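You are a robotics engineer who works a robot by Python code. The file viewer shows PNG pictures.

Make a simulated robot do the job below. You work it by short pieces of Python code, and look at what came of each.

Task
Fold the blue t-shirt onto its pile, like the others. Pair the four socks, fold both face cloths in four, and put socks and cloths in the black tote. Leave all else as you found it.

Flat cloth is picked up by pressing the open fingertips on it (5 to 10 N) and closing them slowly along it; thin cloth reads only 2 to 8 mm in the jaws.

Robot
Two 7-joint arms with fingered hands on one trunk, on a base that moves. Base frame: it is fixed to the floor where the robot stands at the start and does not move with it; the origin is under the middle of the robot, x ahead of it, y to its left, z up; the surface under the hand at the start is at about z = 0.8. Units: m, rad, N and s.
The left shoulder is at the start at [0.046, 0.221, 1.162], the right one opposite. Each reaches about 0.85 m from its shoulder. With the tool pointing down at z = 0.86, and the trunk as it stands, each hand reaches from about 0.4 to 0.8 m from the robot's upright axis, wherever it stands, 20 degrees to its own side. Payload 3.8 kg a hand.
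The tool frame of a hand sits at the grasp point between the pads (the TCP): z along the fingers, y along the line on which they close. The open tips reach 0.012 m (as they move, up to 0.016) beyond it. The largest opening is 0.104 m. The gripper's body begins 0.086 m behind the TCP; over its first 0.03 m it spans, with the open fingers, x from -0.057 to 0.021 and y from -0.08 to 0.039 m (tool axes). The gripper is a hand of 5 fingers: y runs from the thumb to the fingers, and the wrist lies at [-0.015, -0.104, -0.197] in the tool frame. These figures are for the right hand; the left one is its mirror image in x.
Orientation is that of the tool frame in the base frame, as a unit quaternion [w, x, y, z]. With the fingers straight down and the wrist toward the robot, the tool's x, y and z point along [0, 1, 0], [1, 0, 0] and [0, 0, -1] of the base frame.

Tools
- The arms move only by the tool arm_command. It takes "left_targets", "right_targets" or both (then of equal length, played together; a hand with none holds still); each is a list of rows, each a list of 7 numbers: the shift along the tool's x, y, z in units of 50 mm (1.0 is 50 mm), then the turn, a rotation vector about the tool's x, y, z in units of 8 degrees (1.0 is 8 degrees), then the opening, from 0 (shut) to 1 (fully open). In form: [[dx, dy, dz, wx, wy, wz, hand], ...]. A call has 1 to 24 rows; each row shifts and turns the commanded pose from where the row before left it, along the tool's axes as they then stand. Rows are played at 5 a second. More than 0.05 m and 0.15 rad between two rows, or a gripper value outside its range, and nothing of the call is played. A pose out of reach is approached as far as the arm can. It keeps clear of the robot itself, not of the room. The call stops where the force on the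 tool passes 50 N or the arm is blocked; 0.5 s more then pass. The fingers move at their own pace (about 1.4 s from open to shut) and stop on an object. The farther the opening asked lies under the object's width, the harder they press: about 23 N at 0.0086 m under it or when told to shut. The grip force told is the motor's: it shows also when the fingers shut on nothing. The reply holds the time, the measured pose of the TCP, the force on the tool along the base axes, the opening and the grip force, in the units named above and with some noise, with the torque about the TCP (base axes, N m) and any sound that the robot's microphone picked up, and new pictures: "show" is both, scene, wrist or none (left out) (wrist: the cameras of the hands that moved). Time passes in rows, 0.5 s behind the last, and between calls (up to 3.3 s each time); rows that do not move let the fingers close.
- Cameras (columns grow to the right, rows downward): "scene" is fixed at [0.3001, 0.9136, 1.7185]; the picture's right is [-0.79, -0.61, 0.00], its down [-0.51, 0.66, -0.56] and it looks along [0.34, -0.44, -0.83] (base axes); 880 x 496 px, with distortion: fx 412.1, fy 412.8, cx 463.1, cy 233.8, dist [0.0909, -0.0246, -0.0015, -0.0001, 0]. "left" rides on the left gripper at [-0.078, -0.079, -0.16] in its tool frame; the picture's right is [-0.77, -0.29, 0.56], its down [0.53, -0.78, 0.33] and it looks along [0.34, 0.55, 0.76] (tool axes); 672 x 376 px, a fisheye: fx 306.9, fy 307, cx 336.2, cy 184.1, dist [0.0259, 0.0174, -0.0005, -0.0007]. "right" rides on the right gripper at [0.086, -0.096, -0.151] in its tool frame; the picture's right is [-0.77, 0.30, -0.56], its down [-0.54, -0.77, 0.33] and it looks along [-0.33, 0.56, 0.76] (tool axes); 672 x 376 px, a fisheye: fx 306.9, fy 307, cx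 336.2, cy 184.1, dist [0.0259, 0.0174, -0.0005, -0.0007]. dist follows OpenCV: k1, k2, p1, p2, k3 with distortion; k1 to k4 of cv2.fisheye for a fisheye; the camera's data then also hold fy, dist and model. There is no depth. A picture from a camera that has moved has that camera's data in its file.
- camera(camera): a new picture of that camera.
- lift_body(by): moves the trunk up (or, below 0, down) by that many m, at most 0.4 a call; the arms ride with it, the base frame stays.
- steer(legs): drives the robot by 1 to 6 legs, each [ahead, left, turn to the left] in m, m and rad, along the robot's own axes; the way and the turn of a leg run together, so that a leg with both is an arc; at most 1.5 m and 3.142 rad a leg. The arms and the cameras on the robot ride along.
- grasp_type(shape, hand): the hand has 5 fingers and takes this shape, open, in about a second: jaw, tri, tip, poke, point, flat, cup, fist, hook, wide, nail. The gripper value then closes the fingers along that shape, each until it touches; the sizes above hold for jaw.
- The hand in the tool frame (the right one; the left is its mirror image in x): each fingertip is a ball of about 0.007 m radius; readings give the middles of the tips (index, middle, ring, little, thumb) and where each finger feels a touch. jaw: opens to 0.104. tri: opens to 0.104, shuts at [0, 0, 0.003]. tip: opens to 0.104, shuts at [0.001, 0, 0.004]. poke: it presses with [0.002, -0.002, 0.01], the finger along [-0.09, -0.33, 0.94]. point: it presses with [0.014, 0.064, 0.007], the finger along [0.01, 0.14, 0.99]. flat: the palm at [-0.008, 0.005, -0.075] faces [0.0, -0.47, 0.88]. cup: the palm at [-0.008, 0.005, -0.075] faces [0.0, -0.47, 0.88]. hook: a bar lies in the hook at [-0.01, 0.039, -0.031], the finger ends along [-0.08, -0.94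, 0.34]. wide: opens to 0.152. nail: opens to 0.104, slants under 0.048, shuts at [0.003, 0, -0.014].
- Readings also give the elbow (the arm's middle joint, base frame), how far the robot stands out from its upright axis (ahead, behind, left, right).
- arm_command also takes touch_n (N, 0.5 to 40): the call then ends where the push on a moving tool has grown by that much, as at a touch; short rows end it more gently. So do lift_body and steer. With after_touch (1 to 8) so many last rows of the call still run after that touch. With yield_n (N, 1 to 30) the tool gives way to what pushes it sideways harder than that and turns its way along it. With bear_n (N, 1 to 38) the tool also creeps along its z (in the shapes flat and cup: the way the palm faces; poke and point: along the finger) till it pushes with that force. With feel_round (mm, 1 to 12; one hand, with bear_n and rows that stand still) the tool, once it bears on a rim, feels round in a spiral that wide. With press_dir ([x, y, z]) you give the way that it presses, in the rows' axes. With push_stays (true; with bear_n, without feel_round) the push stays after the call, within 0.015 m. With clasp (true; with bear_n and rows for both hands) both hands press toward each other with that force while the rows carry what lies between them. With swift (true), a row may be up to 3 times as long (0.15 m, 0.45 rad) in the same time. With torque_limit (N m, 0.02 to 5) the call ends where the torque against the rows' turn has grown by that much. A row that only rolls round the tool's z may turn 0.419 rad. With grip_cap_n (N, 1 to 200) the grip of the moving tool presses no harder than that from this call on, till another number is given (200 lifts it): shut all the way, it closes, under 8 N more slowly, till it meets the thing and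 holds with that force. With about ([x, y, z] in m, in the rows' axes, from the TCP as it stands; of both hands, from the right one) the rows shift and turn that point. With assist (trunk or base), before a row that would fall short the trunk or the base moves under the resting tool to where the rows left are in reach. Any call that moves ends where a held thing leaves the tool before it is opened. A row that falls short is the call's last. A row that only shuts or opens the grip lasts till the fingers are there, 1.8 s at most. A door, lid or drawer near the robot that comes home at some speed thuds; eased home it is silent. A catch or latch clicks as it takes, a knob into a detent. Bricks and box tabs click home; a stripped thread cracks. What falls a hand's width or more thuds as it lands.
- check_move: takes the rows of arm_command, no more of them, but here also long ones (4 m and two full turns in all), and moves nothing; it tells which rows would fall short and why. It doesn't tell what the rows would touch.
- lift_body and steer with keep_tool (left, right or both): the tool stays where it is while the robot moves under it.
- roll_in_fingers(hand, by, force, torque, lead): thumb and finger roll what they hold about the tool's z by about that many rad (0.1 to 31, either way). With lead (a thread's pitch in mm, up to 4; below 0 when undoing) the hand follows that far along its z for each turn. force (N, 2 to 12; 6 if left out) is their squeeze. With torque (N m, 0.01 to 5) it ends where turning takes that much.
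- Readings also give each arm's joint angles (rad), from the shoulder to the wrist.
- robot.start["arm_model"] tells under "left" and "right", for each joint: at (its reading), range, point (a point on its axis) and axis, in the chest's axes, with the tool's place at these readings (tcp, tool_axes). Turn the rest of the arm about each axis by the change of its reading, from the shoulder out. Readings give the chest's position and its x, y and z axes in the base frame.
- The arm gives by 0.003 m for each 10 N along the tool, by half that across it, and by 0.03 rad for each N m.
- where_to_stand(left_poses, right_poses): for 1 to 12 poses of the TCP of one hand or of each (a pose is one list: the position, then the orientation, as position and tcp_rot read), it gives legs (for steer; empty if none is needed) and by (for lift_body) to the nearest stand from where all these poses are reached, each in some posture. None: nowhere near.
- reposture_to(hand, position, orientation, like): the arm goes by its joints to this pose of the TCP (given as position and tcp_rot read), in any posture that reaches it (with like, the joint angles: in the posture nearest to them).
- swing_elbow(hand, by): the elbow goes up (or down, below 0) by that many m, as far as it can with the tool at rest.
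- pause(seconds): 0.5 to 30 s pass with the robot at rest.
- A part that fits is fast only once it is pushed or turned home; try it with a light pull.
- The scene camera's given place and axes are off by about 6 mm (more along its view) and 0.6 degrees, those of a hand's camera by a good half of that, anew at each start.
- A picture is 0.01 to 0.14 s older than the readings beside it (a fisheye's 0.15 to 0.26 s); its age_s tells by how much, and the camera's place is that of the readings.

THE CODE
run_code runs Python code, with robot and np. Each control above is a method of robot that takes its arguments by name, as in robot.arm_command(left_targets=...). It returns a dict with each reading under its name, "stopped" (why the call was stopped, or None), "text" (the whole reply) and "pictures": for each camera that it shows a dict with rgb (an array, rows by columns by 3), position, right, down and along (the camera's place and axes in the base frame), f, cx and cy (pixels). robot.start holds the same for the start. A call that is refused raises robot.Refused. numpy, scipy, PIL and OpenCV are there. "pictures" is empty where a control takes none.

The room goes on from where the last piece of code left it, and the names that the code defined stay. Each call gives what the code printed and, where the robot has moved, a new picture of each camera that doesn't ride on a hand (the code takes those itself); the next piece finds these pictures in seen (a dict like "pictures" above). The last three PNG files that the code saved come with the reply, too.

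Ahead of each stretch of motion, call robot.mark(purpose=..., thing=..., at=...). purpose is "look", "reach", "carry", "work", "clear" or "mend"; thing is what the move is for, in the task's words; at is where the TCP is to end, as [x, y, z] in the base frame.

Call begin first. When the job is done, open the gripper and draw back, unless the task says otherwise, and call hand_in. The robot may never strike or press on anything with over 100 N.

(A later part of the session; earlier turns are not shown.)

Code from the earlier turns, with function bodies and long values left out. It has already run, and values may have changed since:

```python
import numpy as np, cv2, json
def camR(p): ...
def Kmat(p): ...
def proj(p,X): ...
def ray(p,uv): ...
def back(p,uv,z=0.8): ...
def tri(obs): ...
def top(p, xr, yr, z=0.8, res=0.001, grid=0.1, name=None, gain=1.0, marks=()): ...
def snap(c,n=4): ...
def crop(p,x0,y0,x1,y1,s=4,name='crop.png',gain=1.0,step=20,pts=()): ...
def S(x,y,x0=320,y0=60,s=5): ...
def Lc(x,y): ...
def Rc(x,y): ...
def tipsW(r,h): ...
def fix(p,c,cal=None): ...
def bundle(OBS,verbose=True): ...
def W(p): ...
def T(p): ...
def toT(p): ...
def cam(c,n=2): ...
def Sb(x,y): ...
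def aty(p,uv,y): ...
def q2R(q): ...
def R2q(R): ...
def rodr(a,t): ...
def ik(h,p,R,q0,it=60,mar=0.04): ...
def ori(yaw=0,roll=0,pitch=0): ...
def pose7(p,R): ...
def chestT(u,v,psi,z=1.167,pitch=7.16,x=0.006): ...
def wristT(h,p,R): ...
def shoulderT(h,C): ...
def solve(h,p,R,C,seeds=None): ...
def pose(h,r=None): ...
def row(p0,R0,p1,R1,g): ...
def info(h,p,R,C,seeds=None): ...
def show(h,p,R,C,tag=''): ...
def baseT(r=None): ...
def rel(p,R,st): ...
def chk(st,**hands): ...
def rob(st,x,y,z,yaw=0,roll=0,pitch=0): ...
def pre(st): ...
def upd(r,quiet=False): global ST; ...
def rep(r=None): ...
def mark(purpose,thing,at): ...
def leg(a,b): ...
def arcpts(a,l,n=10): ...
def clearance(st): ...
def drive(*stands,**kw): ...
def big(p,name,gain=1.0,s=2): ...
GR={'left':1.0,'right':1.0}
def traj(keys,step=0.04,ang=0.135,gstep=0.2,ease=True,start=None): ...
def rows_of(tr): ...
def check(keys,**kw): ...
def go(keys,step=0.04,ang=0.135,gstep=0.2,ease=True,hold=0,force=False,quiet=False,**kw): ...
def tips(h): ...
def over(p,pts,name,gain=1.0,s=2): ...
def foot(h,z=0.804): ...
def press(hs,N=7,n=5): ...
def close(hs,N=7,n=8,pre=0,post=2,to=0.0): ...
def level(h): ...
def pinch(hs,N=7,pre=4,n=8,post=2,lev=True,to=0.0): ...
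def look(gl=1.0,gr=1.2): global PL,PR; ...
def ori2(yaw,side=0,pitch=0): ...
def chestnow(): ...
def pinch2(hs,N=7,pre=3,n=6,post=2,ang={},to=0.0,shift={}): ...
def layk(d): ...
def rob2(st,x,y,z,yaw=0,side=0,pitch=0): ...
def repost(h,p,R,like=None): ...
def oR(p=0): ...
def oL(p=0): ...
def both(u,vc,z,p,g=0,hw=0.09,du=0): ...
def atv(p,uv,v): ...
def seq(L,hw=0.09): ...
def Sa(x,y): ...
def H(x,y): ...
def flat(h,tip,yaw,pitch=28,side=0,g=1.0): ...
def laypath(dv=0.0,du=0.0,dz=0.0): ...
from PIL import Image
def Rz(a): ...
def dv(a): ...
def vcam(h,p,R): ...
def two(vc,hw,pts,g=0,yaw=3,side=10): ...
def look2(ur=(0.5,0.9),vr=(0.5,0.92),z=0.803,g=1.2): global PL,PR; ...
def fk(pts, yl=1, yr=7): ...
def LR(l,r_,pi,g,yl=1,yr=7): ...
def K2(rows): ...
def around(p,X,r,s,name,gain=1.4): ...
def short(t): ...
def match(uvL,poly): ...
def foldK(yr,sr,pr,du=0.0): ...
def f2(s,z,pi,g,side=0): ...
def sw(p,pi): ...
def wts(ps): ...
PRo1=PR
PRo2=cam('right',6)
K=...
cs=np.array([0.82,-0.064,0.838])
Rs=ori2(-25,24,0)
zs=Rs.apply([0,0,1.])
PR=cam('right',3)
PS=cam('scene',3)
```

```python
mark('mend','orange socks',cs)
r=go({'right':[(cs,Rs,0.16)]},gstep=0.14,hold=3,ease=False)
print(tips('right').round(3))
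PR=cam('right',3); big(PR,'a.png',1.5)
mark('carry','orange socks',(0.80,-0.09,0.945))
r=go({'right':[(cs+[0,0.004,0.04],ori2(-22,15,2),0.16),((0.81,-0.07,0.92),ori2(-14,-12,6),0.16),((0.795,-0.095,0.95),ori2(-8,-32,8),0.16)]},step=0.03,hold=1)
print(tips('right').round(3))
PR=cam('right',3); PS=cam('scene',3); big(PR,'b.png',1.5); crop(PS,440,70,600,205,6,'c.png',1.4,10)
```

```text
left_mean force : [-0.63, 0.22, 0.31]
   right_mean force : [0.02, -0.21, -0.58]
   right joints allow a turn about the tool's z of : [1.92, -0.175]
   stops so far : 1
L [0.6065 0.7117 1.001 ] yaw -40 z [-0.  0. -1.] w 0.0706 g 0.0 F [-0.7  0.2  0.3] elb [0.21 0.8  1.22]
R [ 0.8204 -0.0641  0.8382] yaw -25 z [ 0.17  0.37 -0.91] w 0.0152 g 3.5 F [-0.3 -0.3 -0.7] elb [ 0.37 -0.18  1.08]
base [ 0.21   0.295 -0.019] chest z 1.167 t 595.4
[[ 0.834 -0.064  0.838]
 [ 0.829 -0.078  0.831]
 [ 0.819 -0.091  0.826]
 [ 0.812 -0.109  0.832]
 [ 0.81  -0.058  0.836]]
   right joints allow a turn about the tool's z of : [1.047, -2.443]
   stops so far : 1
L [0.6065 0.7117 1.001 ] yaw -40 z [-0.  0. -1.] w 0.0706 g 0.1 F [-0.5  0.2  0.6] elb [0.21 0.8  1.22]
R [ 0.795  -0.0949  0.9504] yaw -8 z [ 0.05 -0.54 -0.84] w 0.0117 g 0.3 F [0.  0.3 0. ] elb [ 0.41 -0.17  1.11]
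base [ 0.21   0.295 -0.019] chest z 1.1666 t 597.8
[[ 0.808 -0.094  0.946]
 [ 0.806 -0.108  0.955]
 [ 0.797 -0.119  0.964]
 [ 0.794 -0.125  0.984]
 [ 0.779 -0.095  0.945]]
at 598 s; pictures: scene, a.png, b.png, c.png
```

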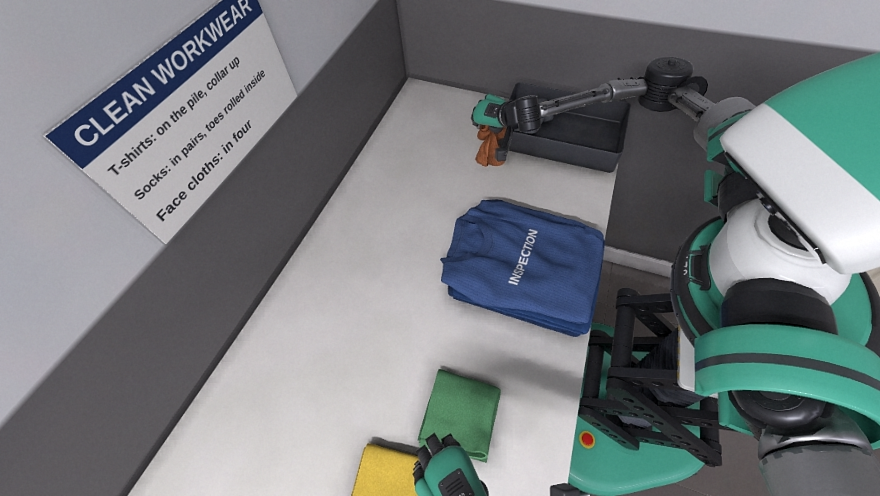

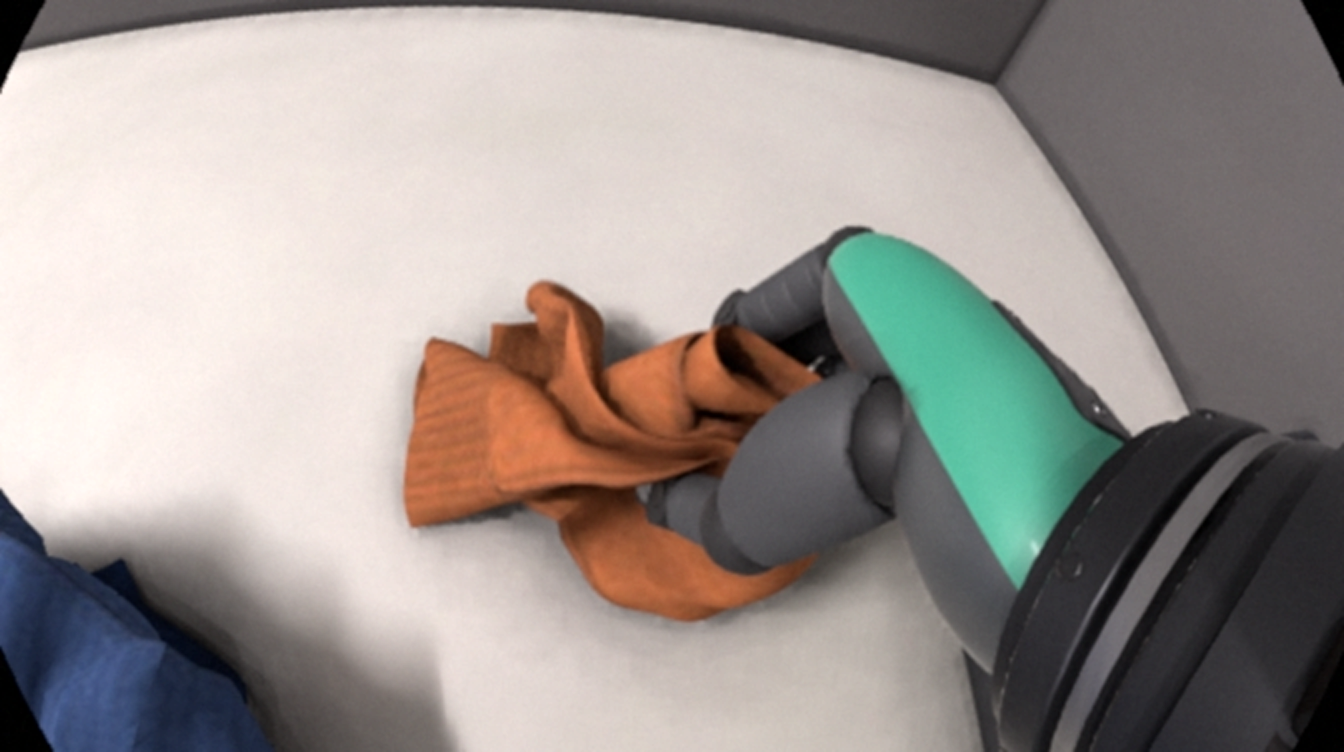

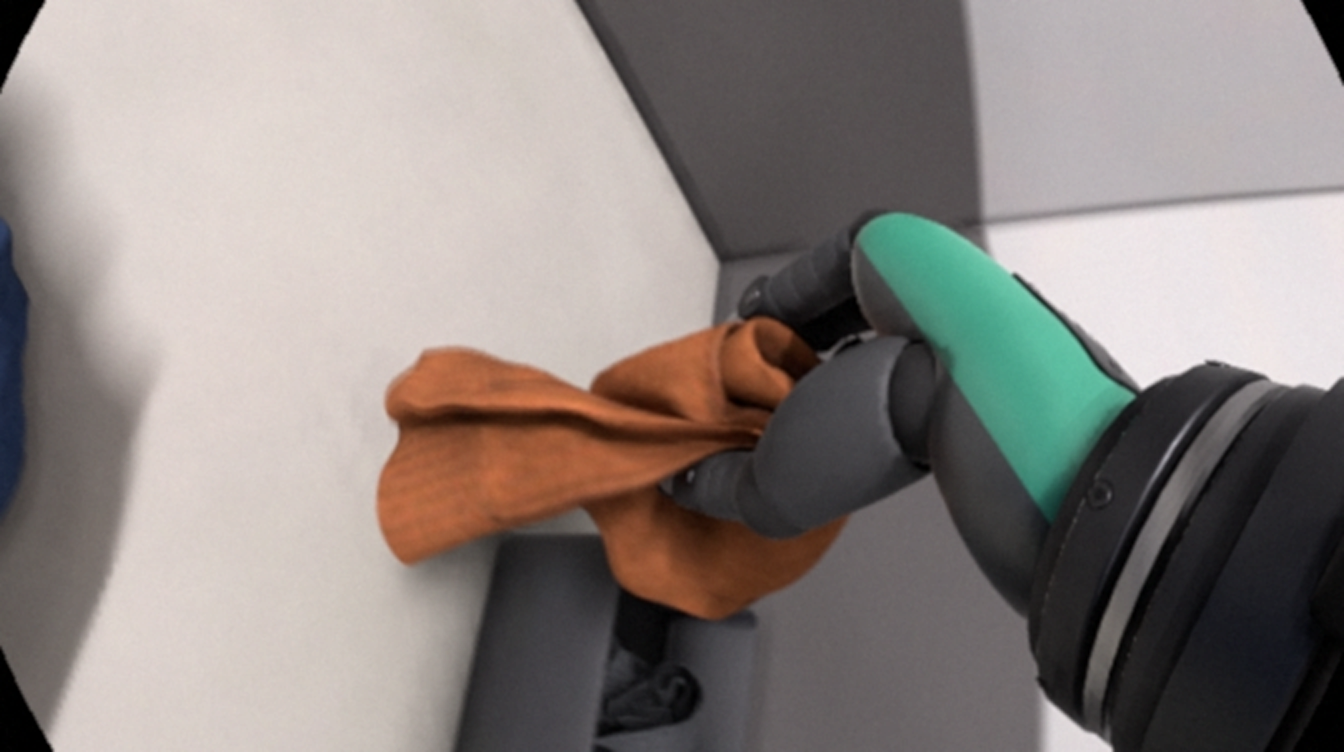

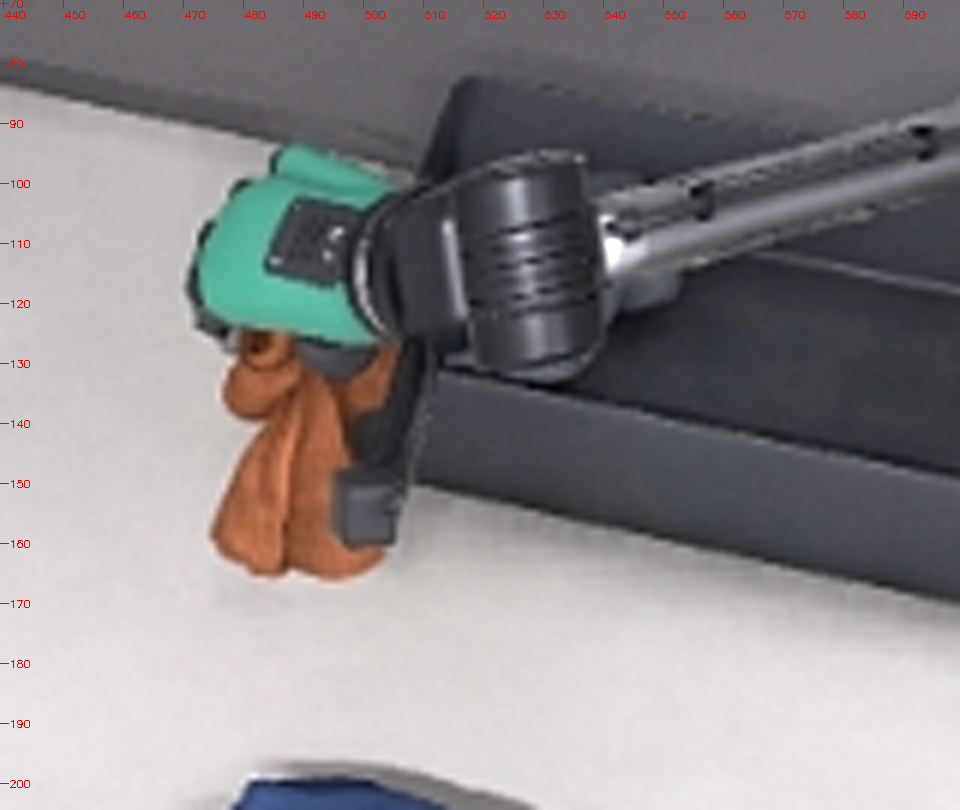

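```python
for nm,a,b in [('outer near',(502,161),(204,281)),('inner far',(476,160),(200,190)),('mid',(488,164),(200,213)),('core',(478,134),(298,192)),('rim',(482,126),(385,165))]:
    X,e=tri([(PS,a),(PR,b)]); print(nm,X.round(3),(X-pose('right')[0]).round(3),np.round(e,1))
top(PRo1,(0.58,0.82),(-0.42,-0.15),0.815,0.0004,0.02,'a.png',2.2)
```

```text
outer near [ 0.741 -0.071  0.86 ] [-0.054  0.023 -0.09 ] [1.4 6. ]
inner far [ 0.823 -0.084  0.816] [ 0.028  0.011 -0.135] [ 3.2 10.3]
mid [ 0.782 -0.057  0.851] [-0.013  0.038 -0.099] [0.2 0.6]
core [ 0.837 -0.131  0.882] [ 0.042 -0.036 -0.068] [1.  3.1]
rim [ 0.806 -0.061  0.981] [0.011 0.034 0.03 ] [0. 0.]
at 598 s; pictures: a.png
```

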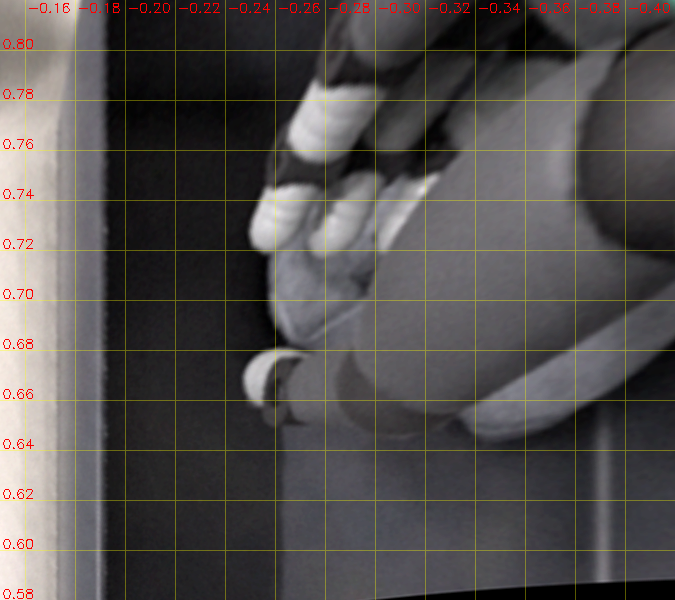

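```python
GR['right']=0.06
mark('carry','orange socks',(0.735,-0.255,0.915))
r=go({'right':[((0.785,-0.115,0.995),ori2(-7,-34,8),0.06),((0.755,-0.21,1.0),ori2(-5,-36,9),0.06),((0.74,-0.255,0.97),ori2(-4,-38,10),0.06),((0.735,-0.255,0.915),ori2(-4,-38,10),0.06)]},step=0.03,hold=1)
PR=cam('right',3); PS=cam('scene',3); big(PR,'a.png',1.6); crop(PS,470,40,640,190,6,'b.png',1.6,10)
```

```text
right joints allow a turn about the tool's z of : [1.745, -3.316]
   stops so far : 1
L [0.6065 0.7117 1.0011] yaw -40 z [-0.  0. -1.] w 0.0706 g 0.0 F [-1.   0.1  0.4] elb [0.21 0.8  1.22]
R [ 0.7344 -0.2552  0.9142] yaw -4 z [ 0.09 -0.62 -0.78] w 0.0058 g 1.6 F [ 0.4  0.5 -0.3] elb [ 0.3  -0.22  1.14]
base [ 0.21   0.295 -0.019] chest z 1.1666 t 600.9
at 601 s; pictures: scene, a.png, b.png
```

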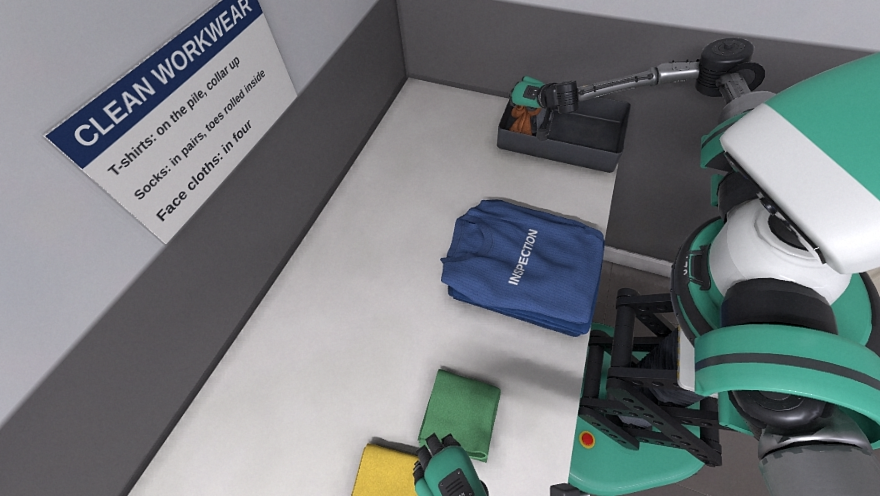

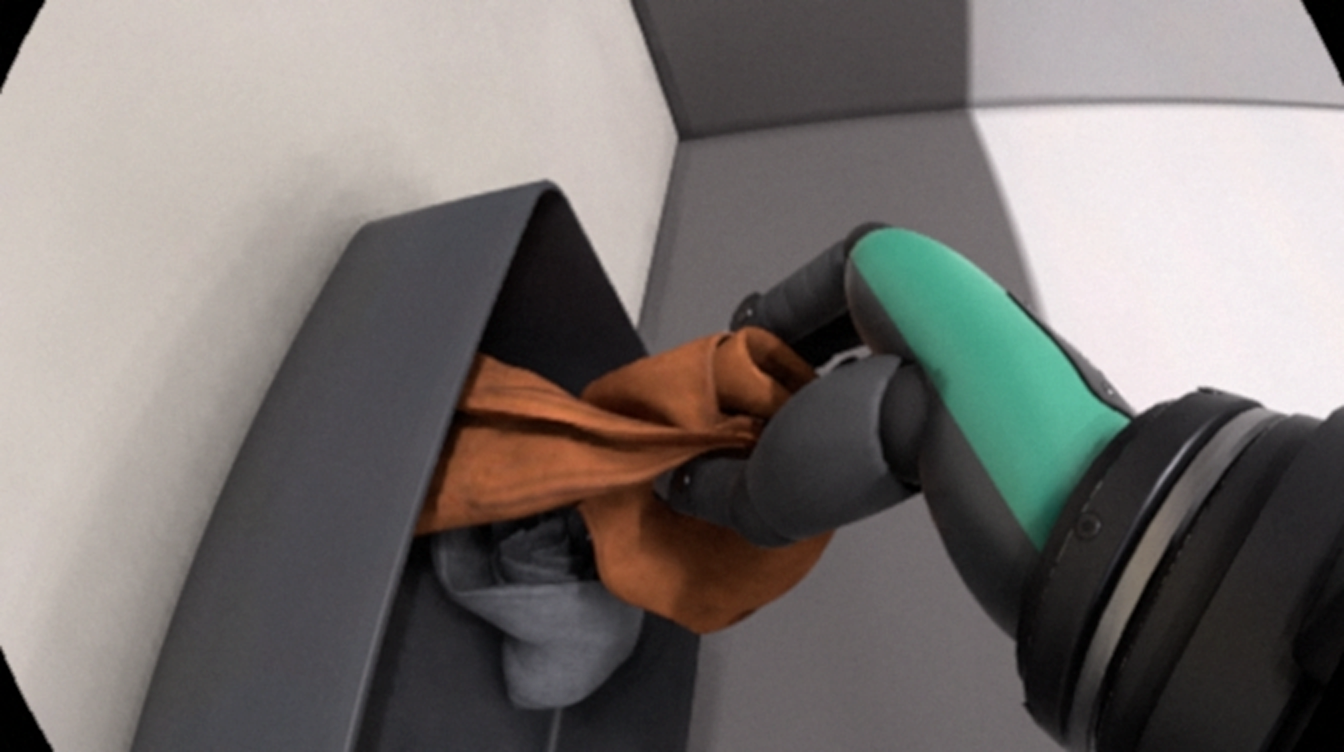

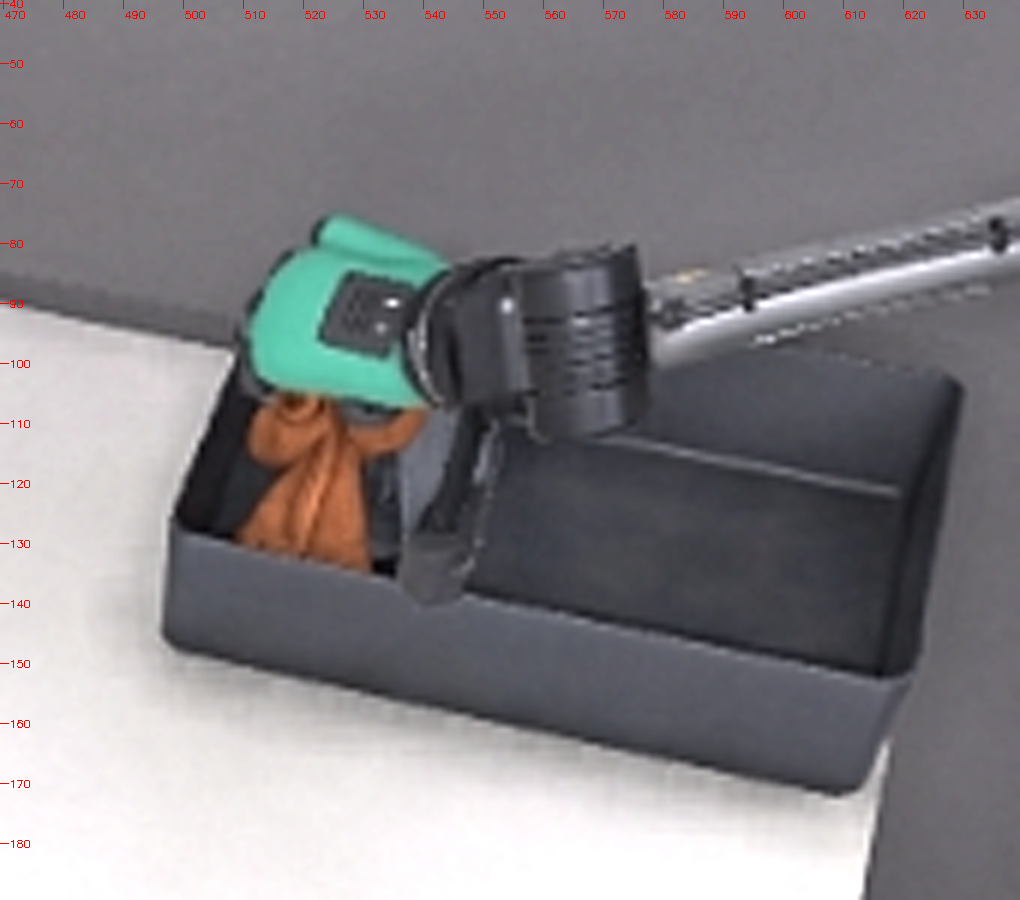

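```python
mark('carry','orange socks',(0.668,-0.248,0.843))
r=go({'right':[((0.725,-0.27,0.897),ori2(-4,-38,10),0.06),((0.695,-0.26,0.868),ori2(-4,-38,7),0.06),((0.668,-0.248,0.843),ori2(-4,-38,0),0.06)]},step=0.018,hold=1)
PR=cam('right',3); big(PR,'a.png',1.6)
if r and not r.get('stopped'):
    mark('clear','orange socks',(0.66,-0.19,0.95))
    r=go({'right':[((0.668,-0.248,0.843),ori2(-4,-38,-2),0.92),((0.667,-0.225,0.885),ori2(-4,-32,-2),0.95),((0.66,-0.20,0.95),ori2(-4,-12,0),0.95)]},step=0.025,gstep=0.14)
PR=cam('right',4); PS=cam('scene',4); big(PR,'b.png',1.7); crop(PS,470,40,640,190,6,'c.png',1.6,10)
```

```text
right joints allow a turn about the tool's z of : [2.443, -3.491]
   stops so far : 1
L [0.6064 0.7117 1.0011] yaw -40 z [-0.  0. -1.] w 0.0706 g 0.0 F [-0.6  0.3  0.2] elb [0.21 0.8  1.22]
R [ 0.6676 -0.2479  0.843 ] yaw -4 z [-0.04 -0.62 -0.79] w 0.0066 g 0.8 F [0.6 0.2 0.8] elb [ 0.28 -0.22  1.15]
base [ 0.21   0.295 -0.019] chest z 1.1666 t 603.1
   right joints allow a turn about the tool's z of : [1.571, -3.142]
   stops so far : 1
L [0.6065 0.7117 1.0009] yaw -40 z [-0.  0. -1.] w 0.0706 g 0.0 F [-0.5 -0.1  0.3] elb [0.21 0.8  1.22]
R [ 0.6604 -0.1999  0.9495] yaw -4 z [-0.01 -0.21 -0.98] w 0.0978 g 0.2 F [-0.3 -0.1 -0.1] elb [ 0.23 -0.22  1.18]
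base [ 0.21   0.295 -0.019] chest z 1.1672 t 606.0
at 606 s; pictures: scene, a.png, b.png, c.png
```

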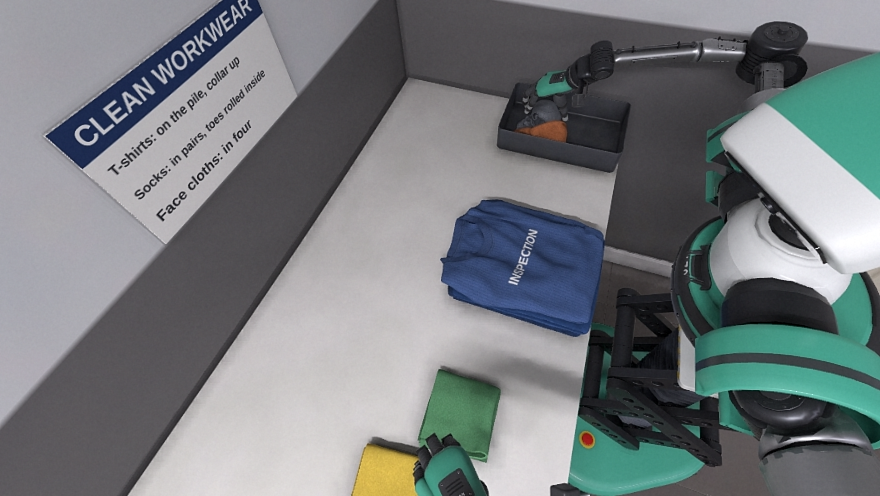

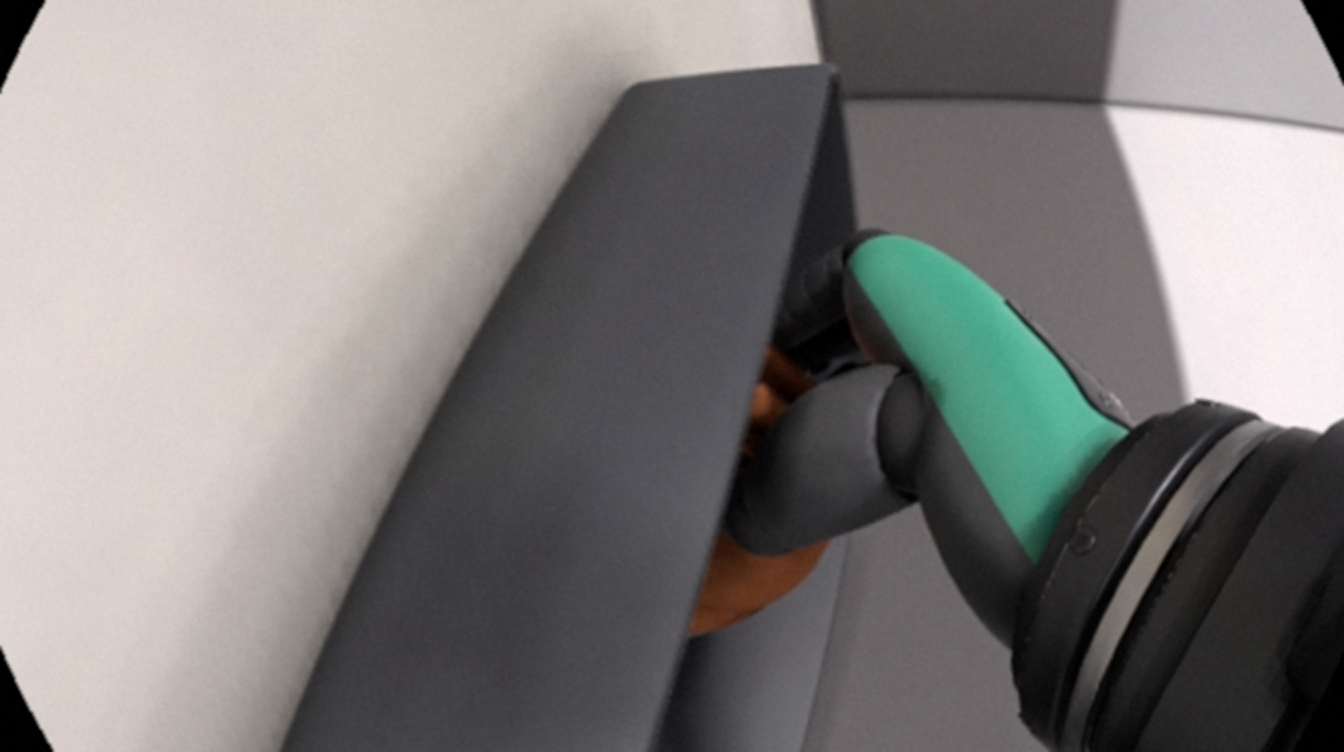

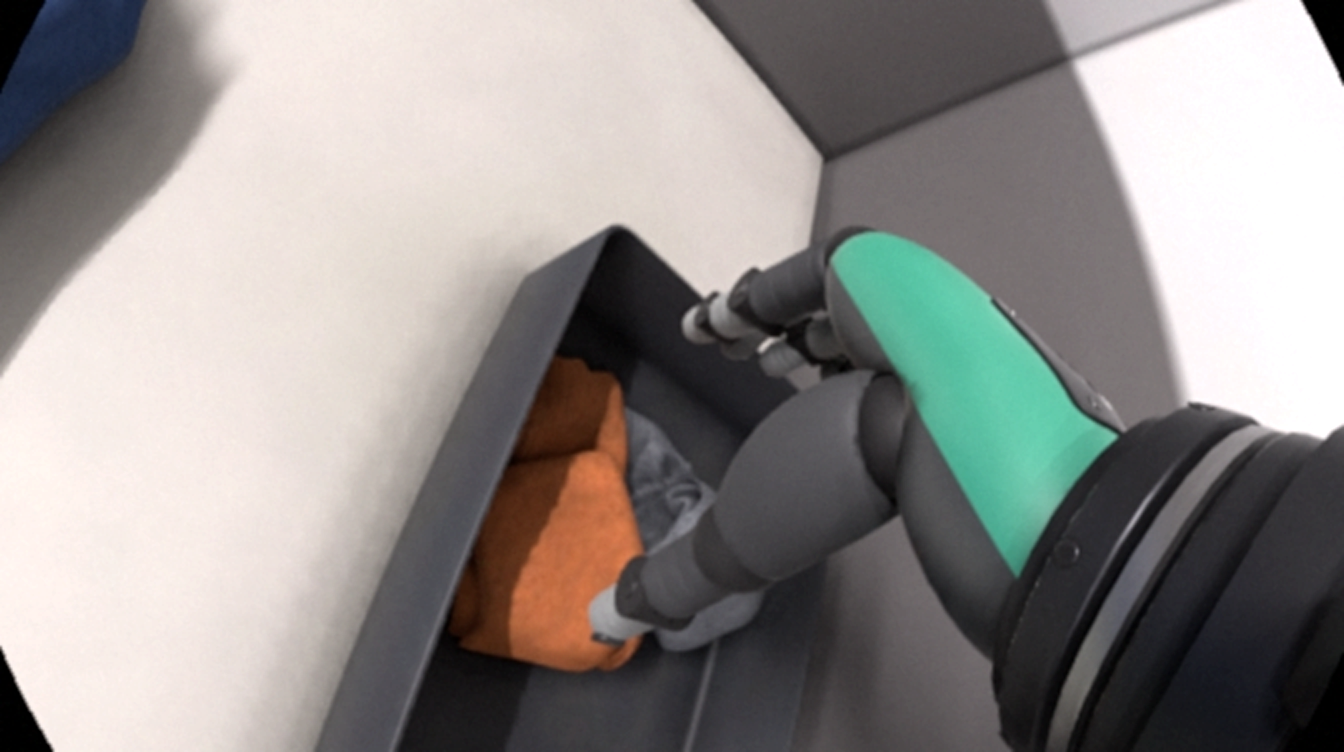

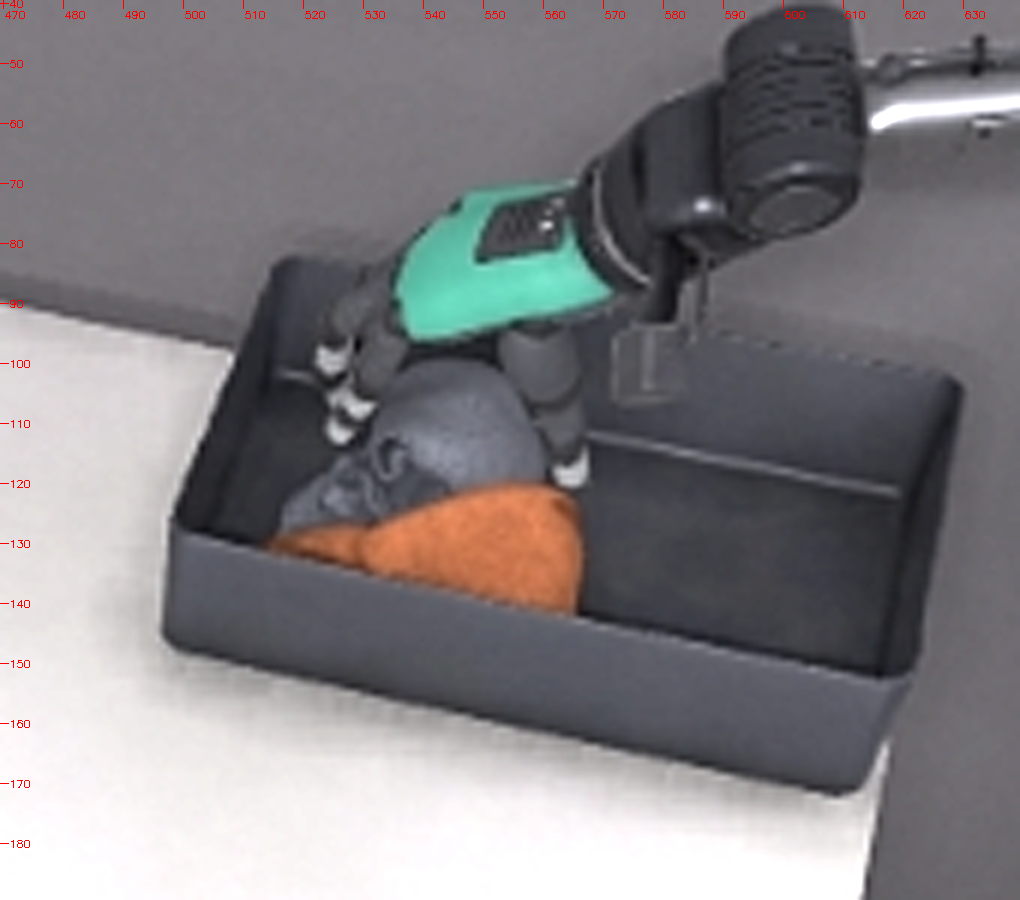

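```python
PRo3=PR
crop(PR,210,160,400,350,5,'a.png',2.2,10)
a=top(PR,(0.55,0.81),(-0.42,-0.15),0.81,0.0005,0.02,None,2.2); b=top(PR,(0.55,0.81),(-0.42,-0.15),0.84,0.0005,0.02,None,2.2)
Image.fromarray(np.hstack([a,b])).save('b.png')
print(tri([(PS,(515,130)),(PR,(308,188))]),tri([(PS,(529,129)),(PR,(305,228))]),tri([(PS,(565,124)),(PR,(302,334))]))
```

```text
(array([ 0.74687246, -0.24341062,  0.82821804]), [0.10656733298255314, 0.2874145918687914]) (array([ 0.70483969, -0.25934688,  0.82759736]), [0.7072139472226548, 1.9846944479970532]) (array([ 0.59728776, -0.25799743,  0.87532855]), [1.8080217954947106, 6.126716819519476])
at 606 s; pictures: a.png, b.png
```

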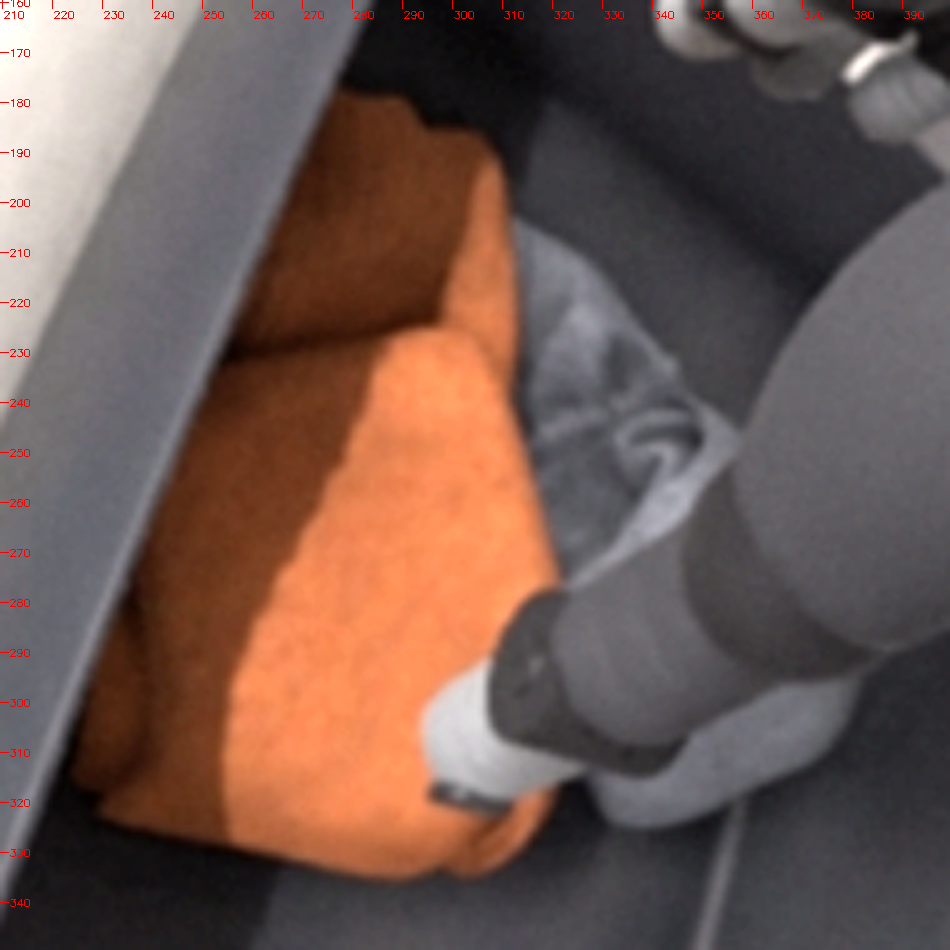

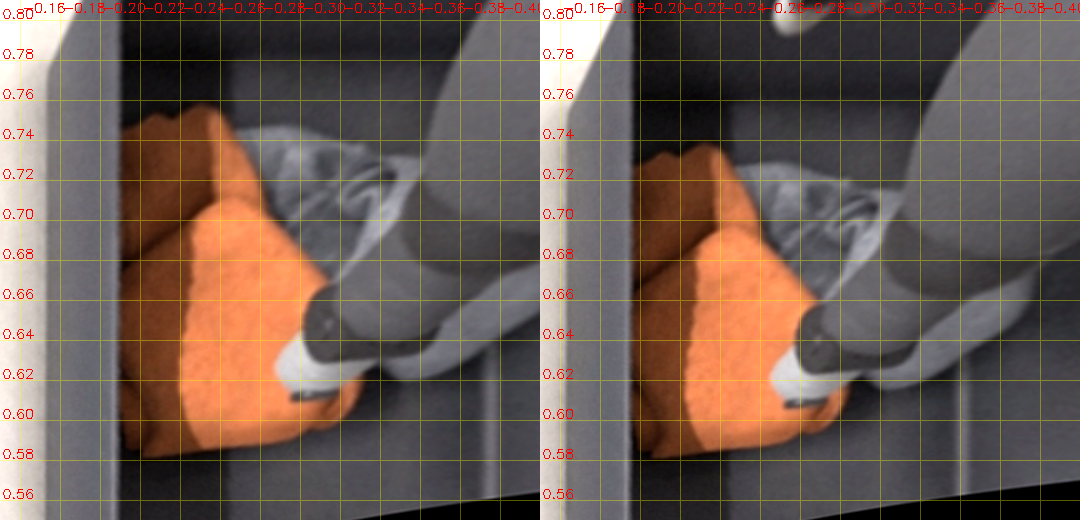

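```python
mark('mend','orange socks',(0.606,-0.238,0.82))
r=go({'right':[((0.625,-0.225,0.925),ori2(0,-5,9),0.7),((0.607,-0.238,0.888),ori2(3,-2,14),0.55)]},step=0.03,hold=1)
PRo4=cam('right',6); PS=cam('scene',4)
t=tips('right'); print(t.round(3))
crop(PRo4,190,110,430,340,4,'a.png',2.2,10,pts=[proj(PRo4,np.array((a[0],a[1],a[2]-0.066))) for a in t]); crop(PS,470,40,640,190,6,'b.png',1.6,10)
```

```text
right joints allow a turn about the tool's z of : [0.0, 0.0]
   stops so far : 1
L [0.6065 0.7118 1.001 ] yaw -40 z [-0.  0. -1.] w 0.0706 g 0.1 F [-0.8  0.3  0.2] elb [0.21 0.8  1.22]
R [ 0.6073 -0.2376  0.8881] yaw 3 z [ 0.25 -0.02 -0.97] w 0.0522 g 0.1 F [-0.2  0.1  0.1] elb [ 0.17 -0.2   1.2 ]
base [ 0.21   0.295 -0.019] chest z 1.1672 t 608.0
[[ 0.64  -0.231  0.892]
 [ 0.641 -0.247  0.892]
 [ 0.643 -0.264  0.897]
 [ 0.644 -0.278  0.911]
 [ 0.577 -0.239  0.877]]
at 608 s; pictures: scene, a.png, b.png
```

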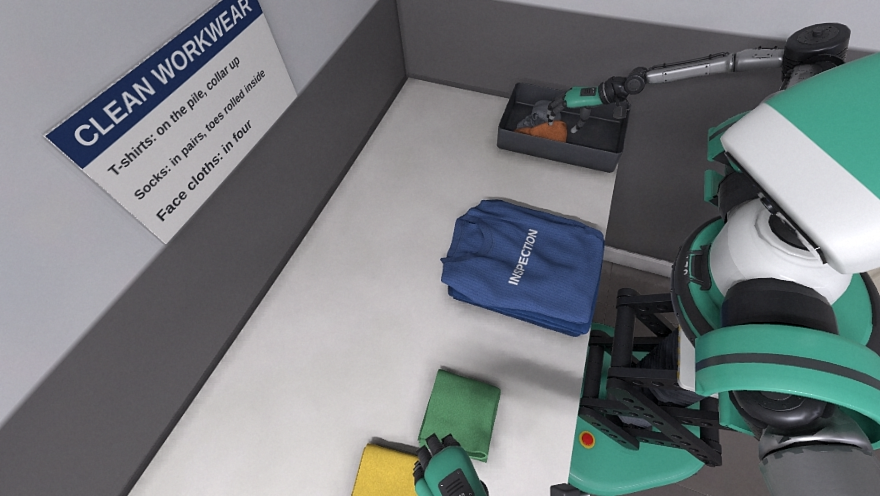

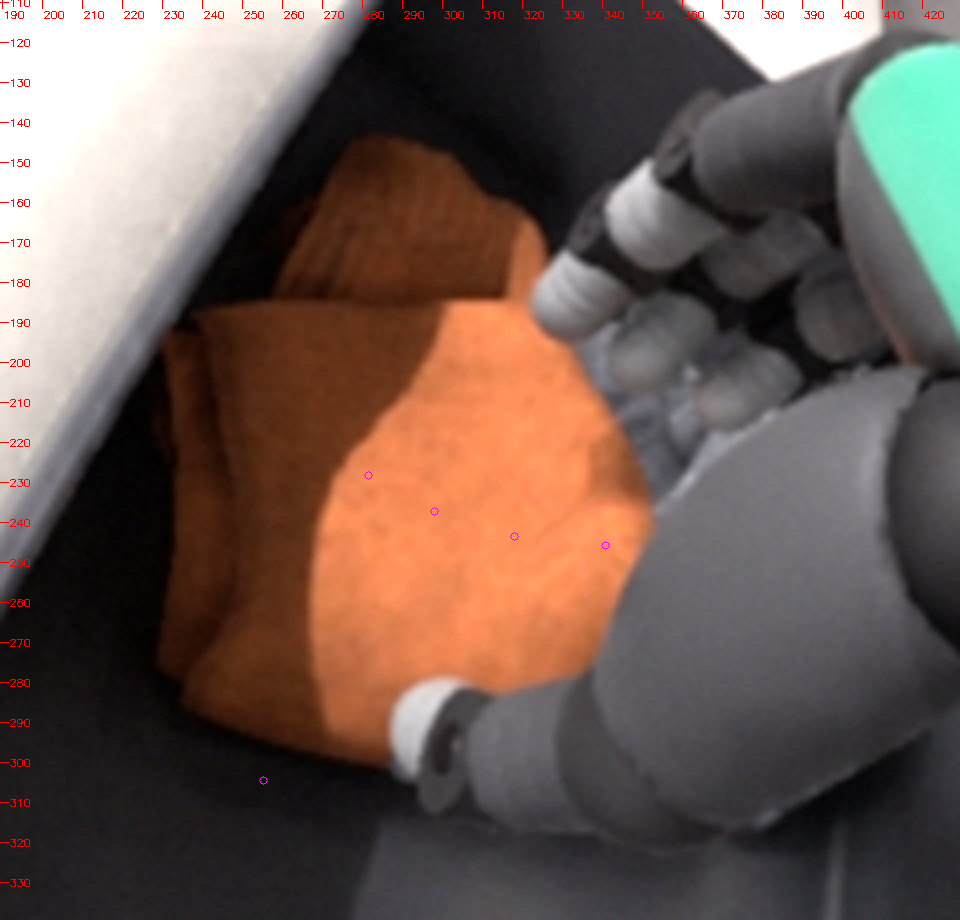

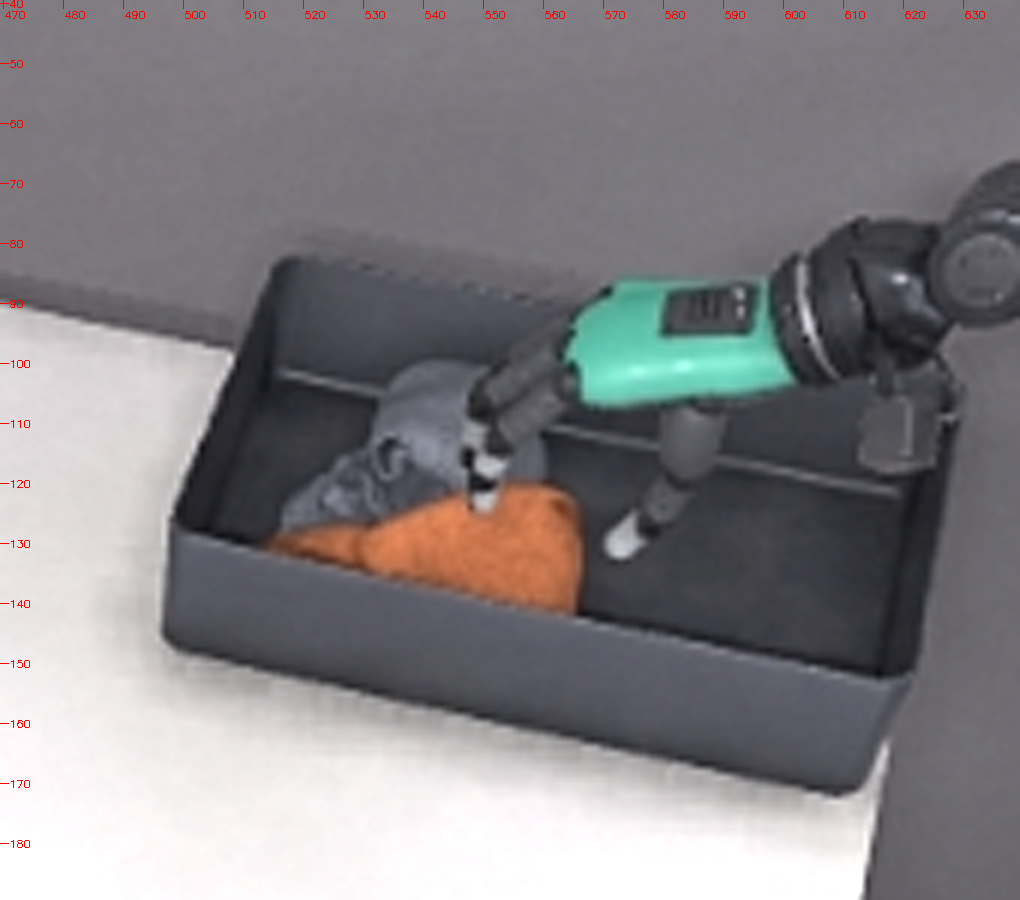

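```python
print(pose('right')); print(pose('left')); print(baseT())
print(tips('right'))
PS=cam('scene',3); PR=cam('right',3)
crop(PS,470,40,640,190,6,'a.png',1.3)
big(PR,'b.png',1.4)
big(PS,'c.png',1.1)
```

```text
(array([ 0.60733702, -0.23755931,  0.8881    ]), Rotation.from_matrix(array([[-0.04151275,  0.96857634,  0.24522756],
                            [ 0.99862732,  0.04806853, -0.02080628],
                            [-0.0319402 ,  0.24402722, -0.96924225]])))
(array([0.60648343, 0.71177821, 1.001     ]), Rotation.from_matrix(array([[ 6.43092018e-01,  7.65788731e-01, -5.25525391e-04],
                            [ 7.65788063e-01, -6.43090134e-01,  1.92911390e-03],
                            [ 1.13933349e-03, -1.64303882e-03, -9.99998001e-01]])))
(np.float64(0.2098692291365757), np.float64(0.29517501022549225), np.float64(-0.01943496555200768))
[[ 0.63954382 -0.23058578  0.89207517]
 [ 0.64106475 -0.24673133  0.89249705]
 [ 0.64344584 -0.26389651  0.89749173]
 [ 0.64382666 -0.27766858  0.91098674]
 [ 0.57732602 -0.23867037  0.87671337]]
at 608 s; pictures: a.png, b.png, c.png
```

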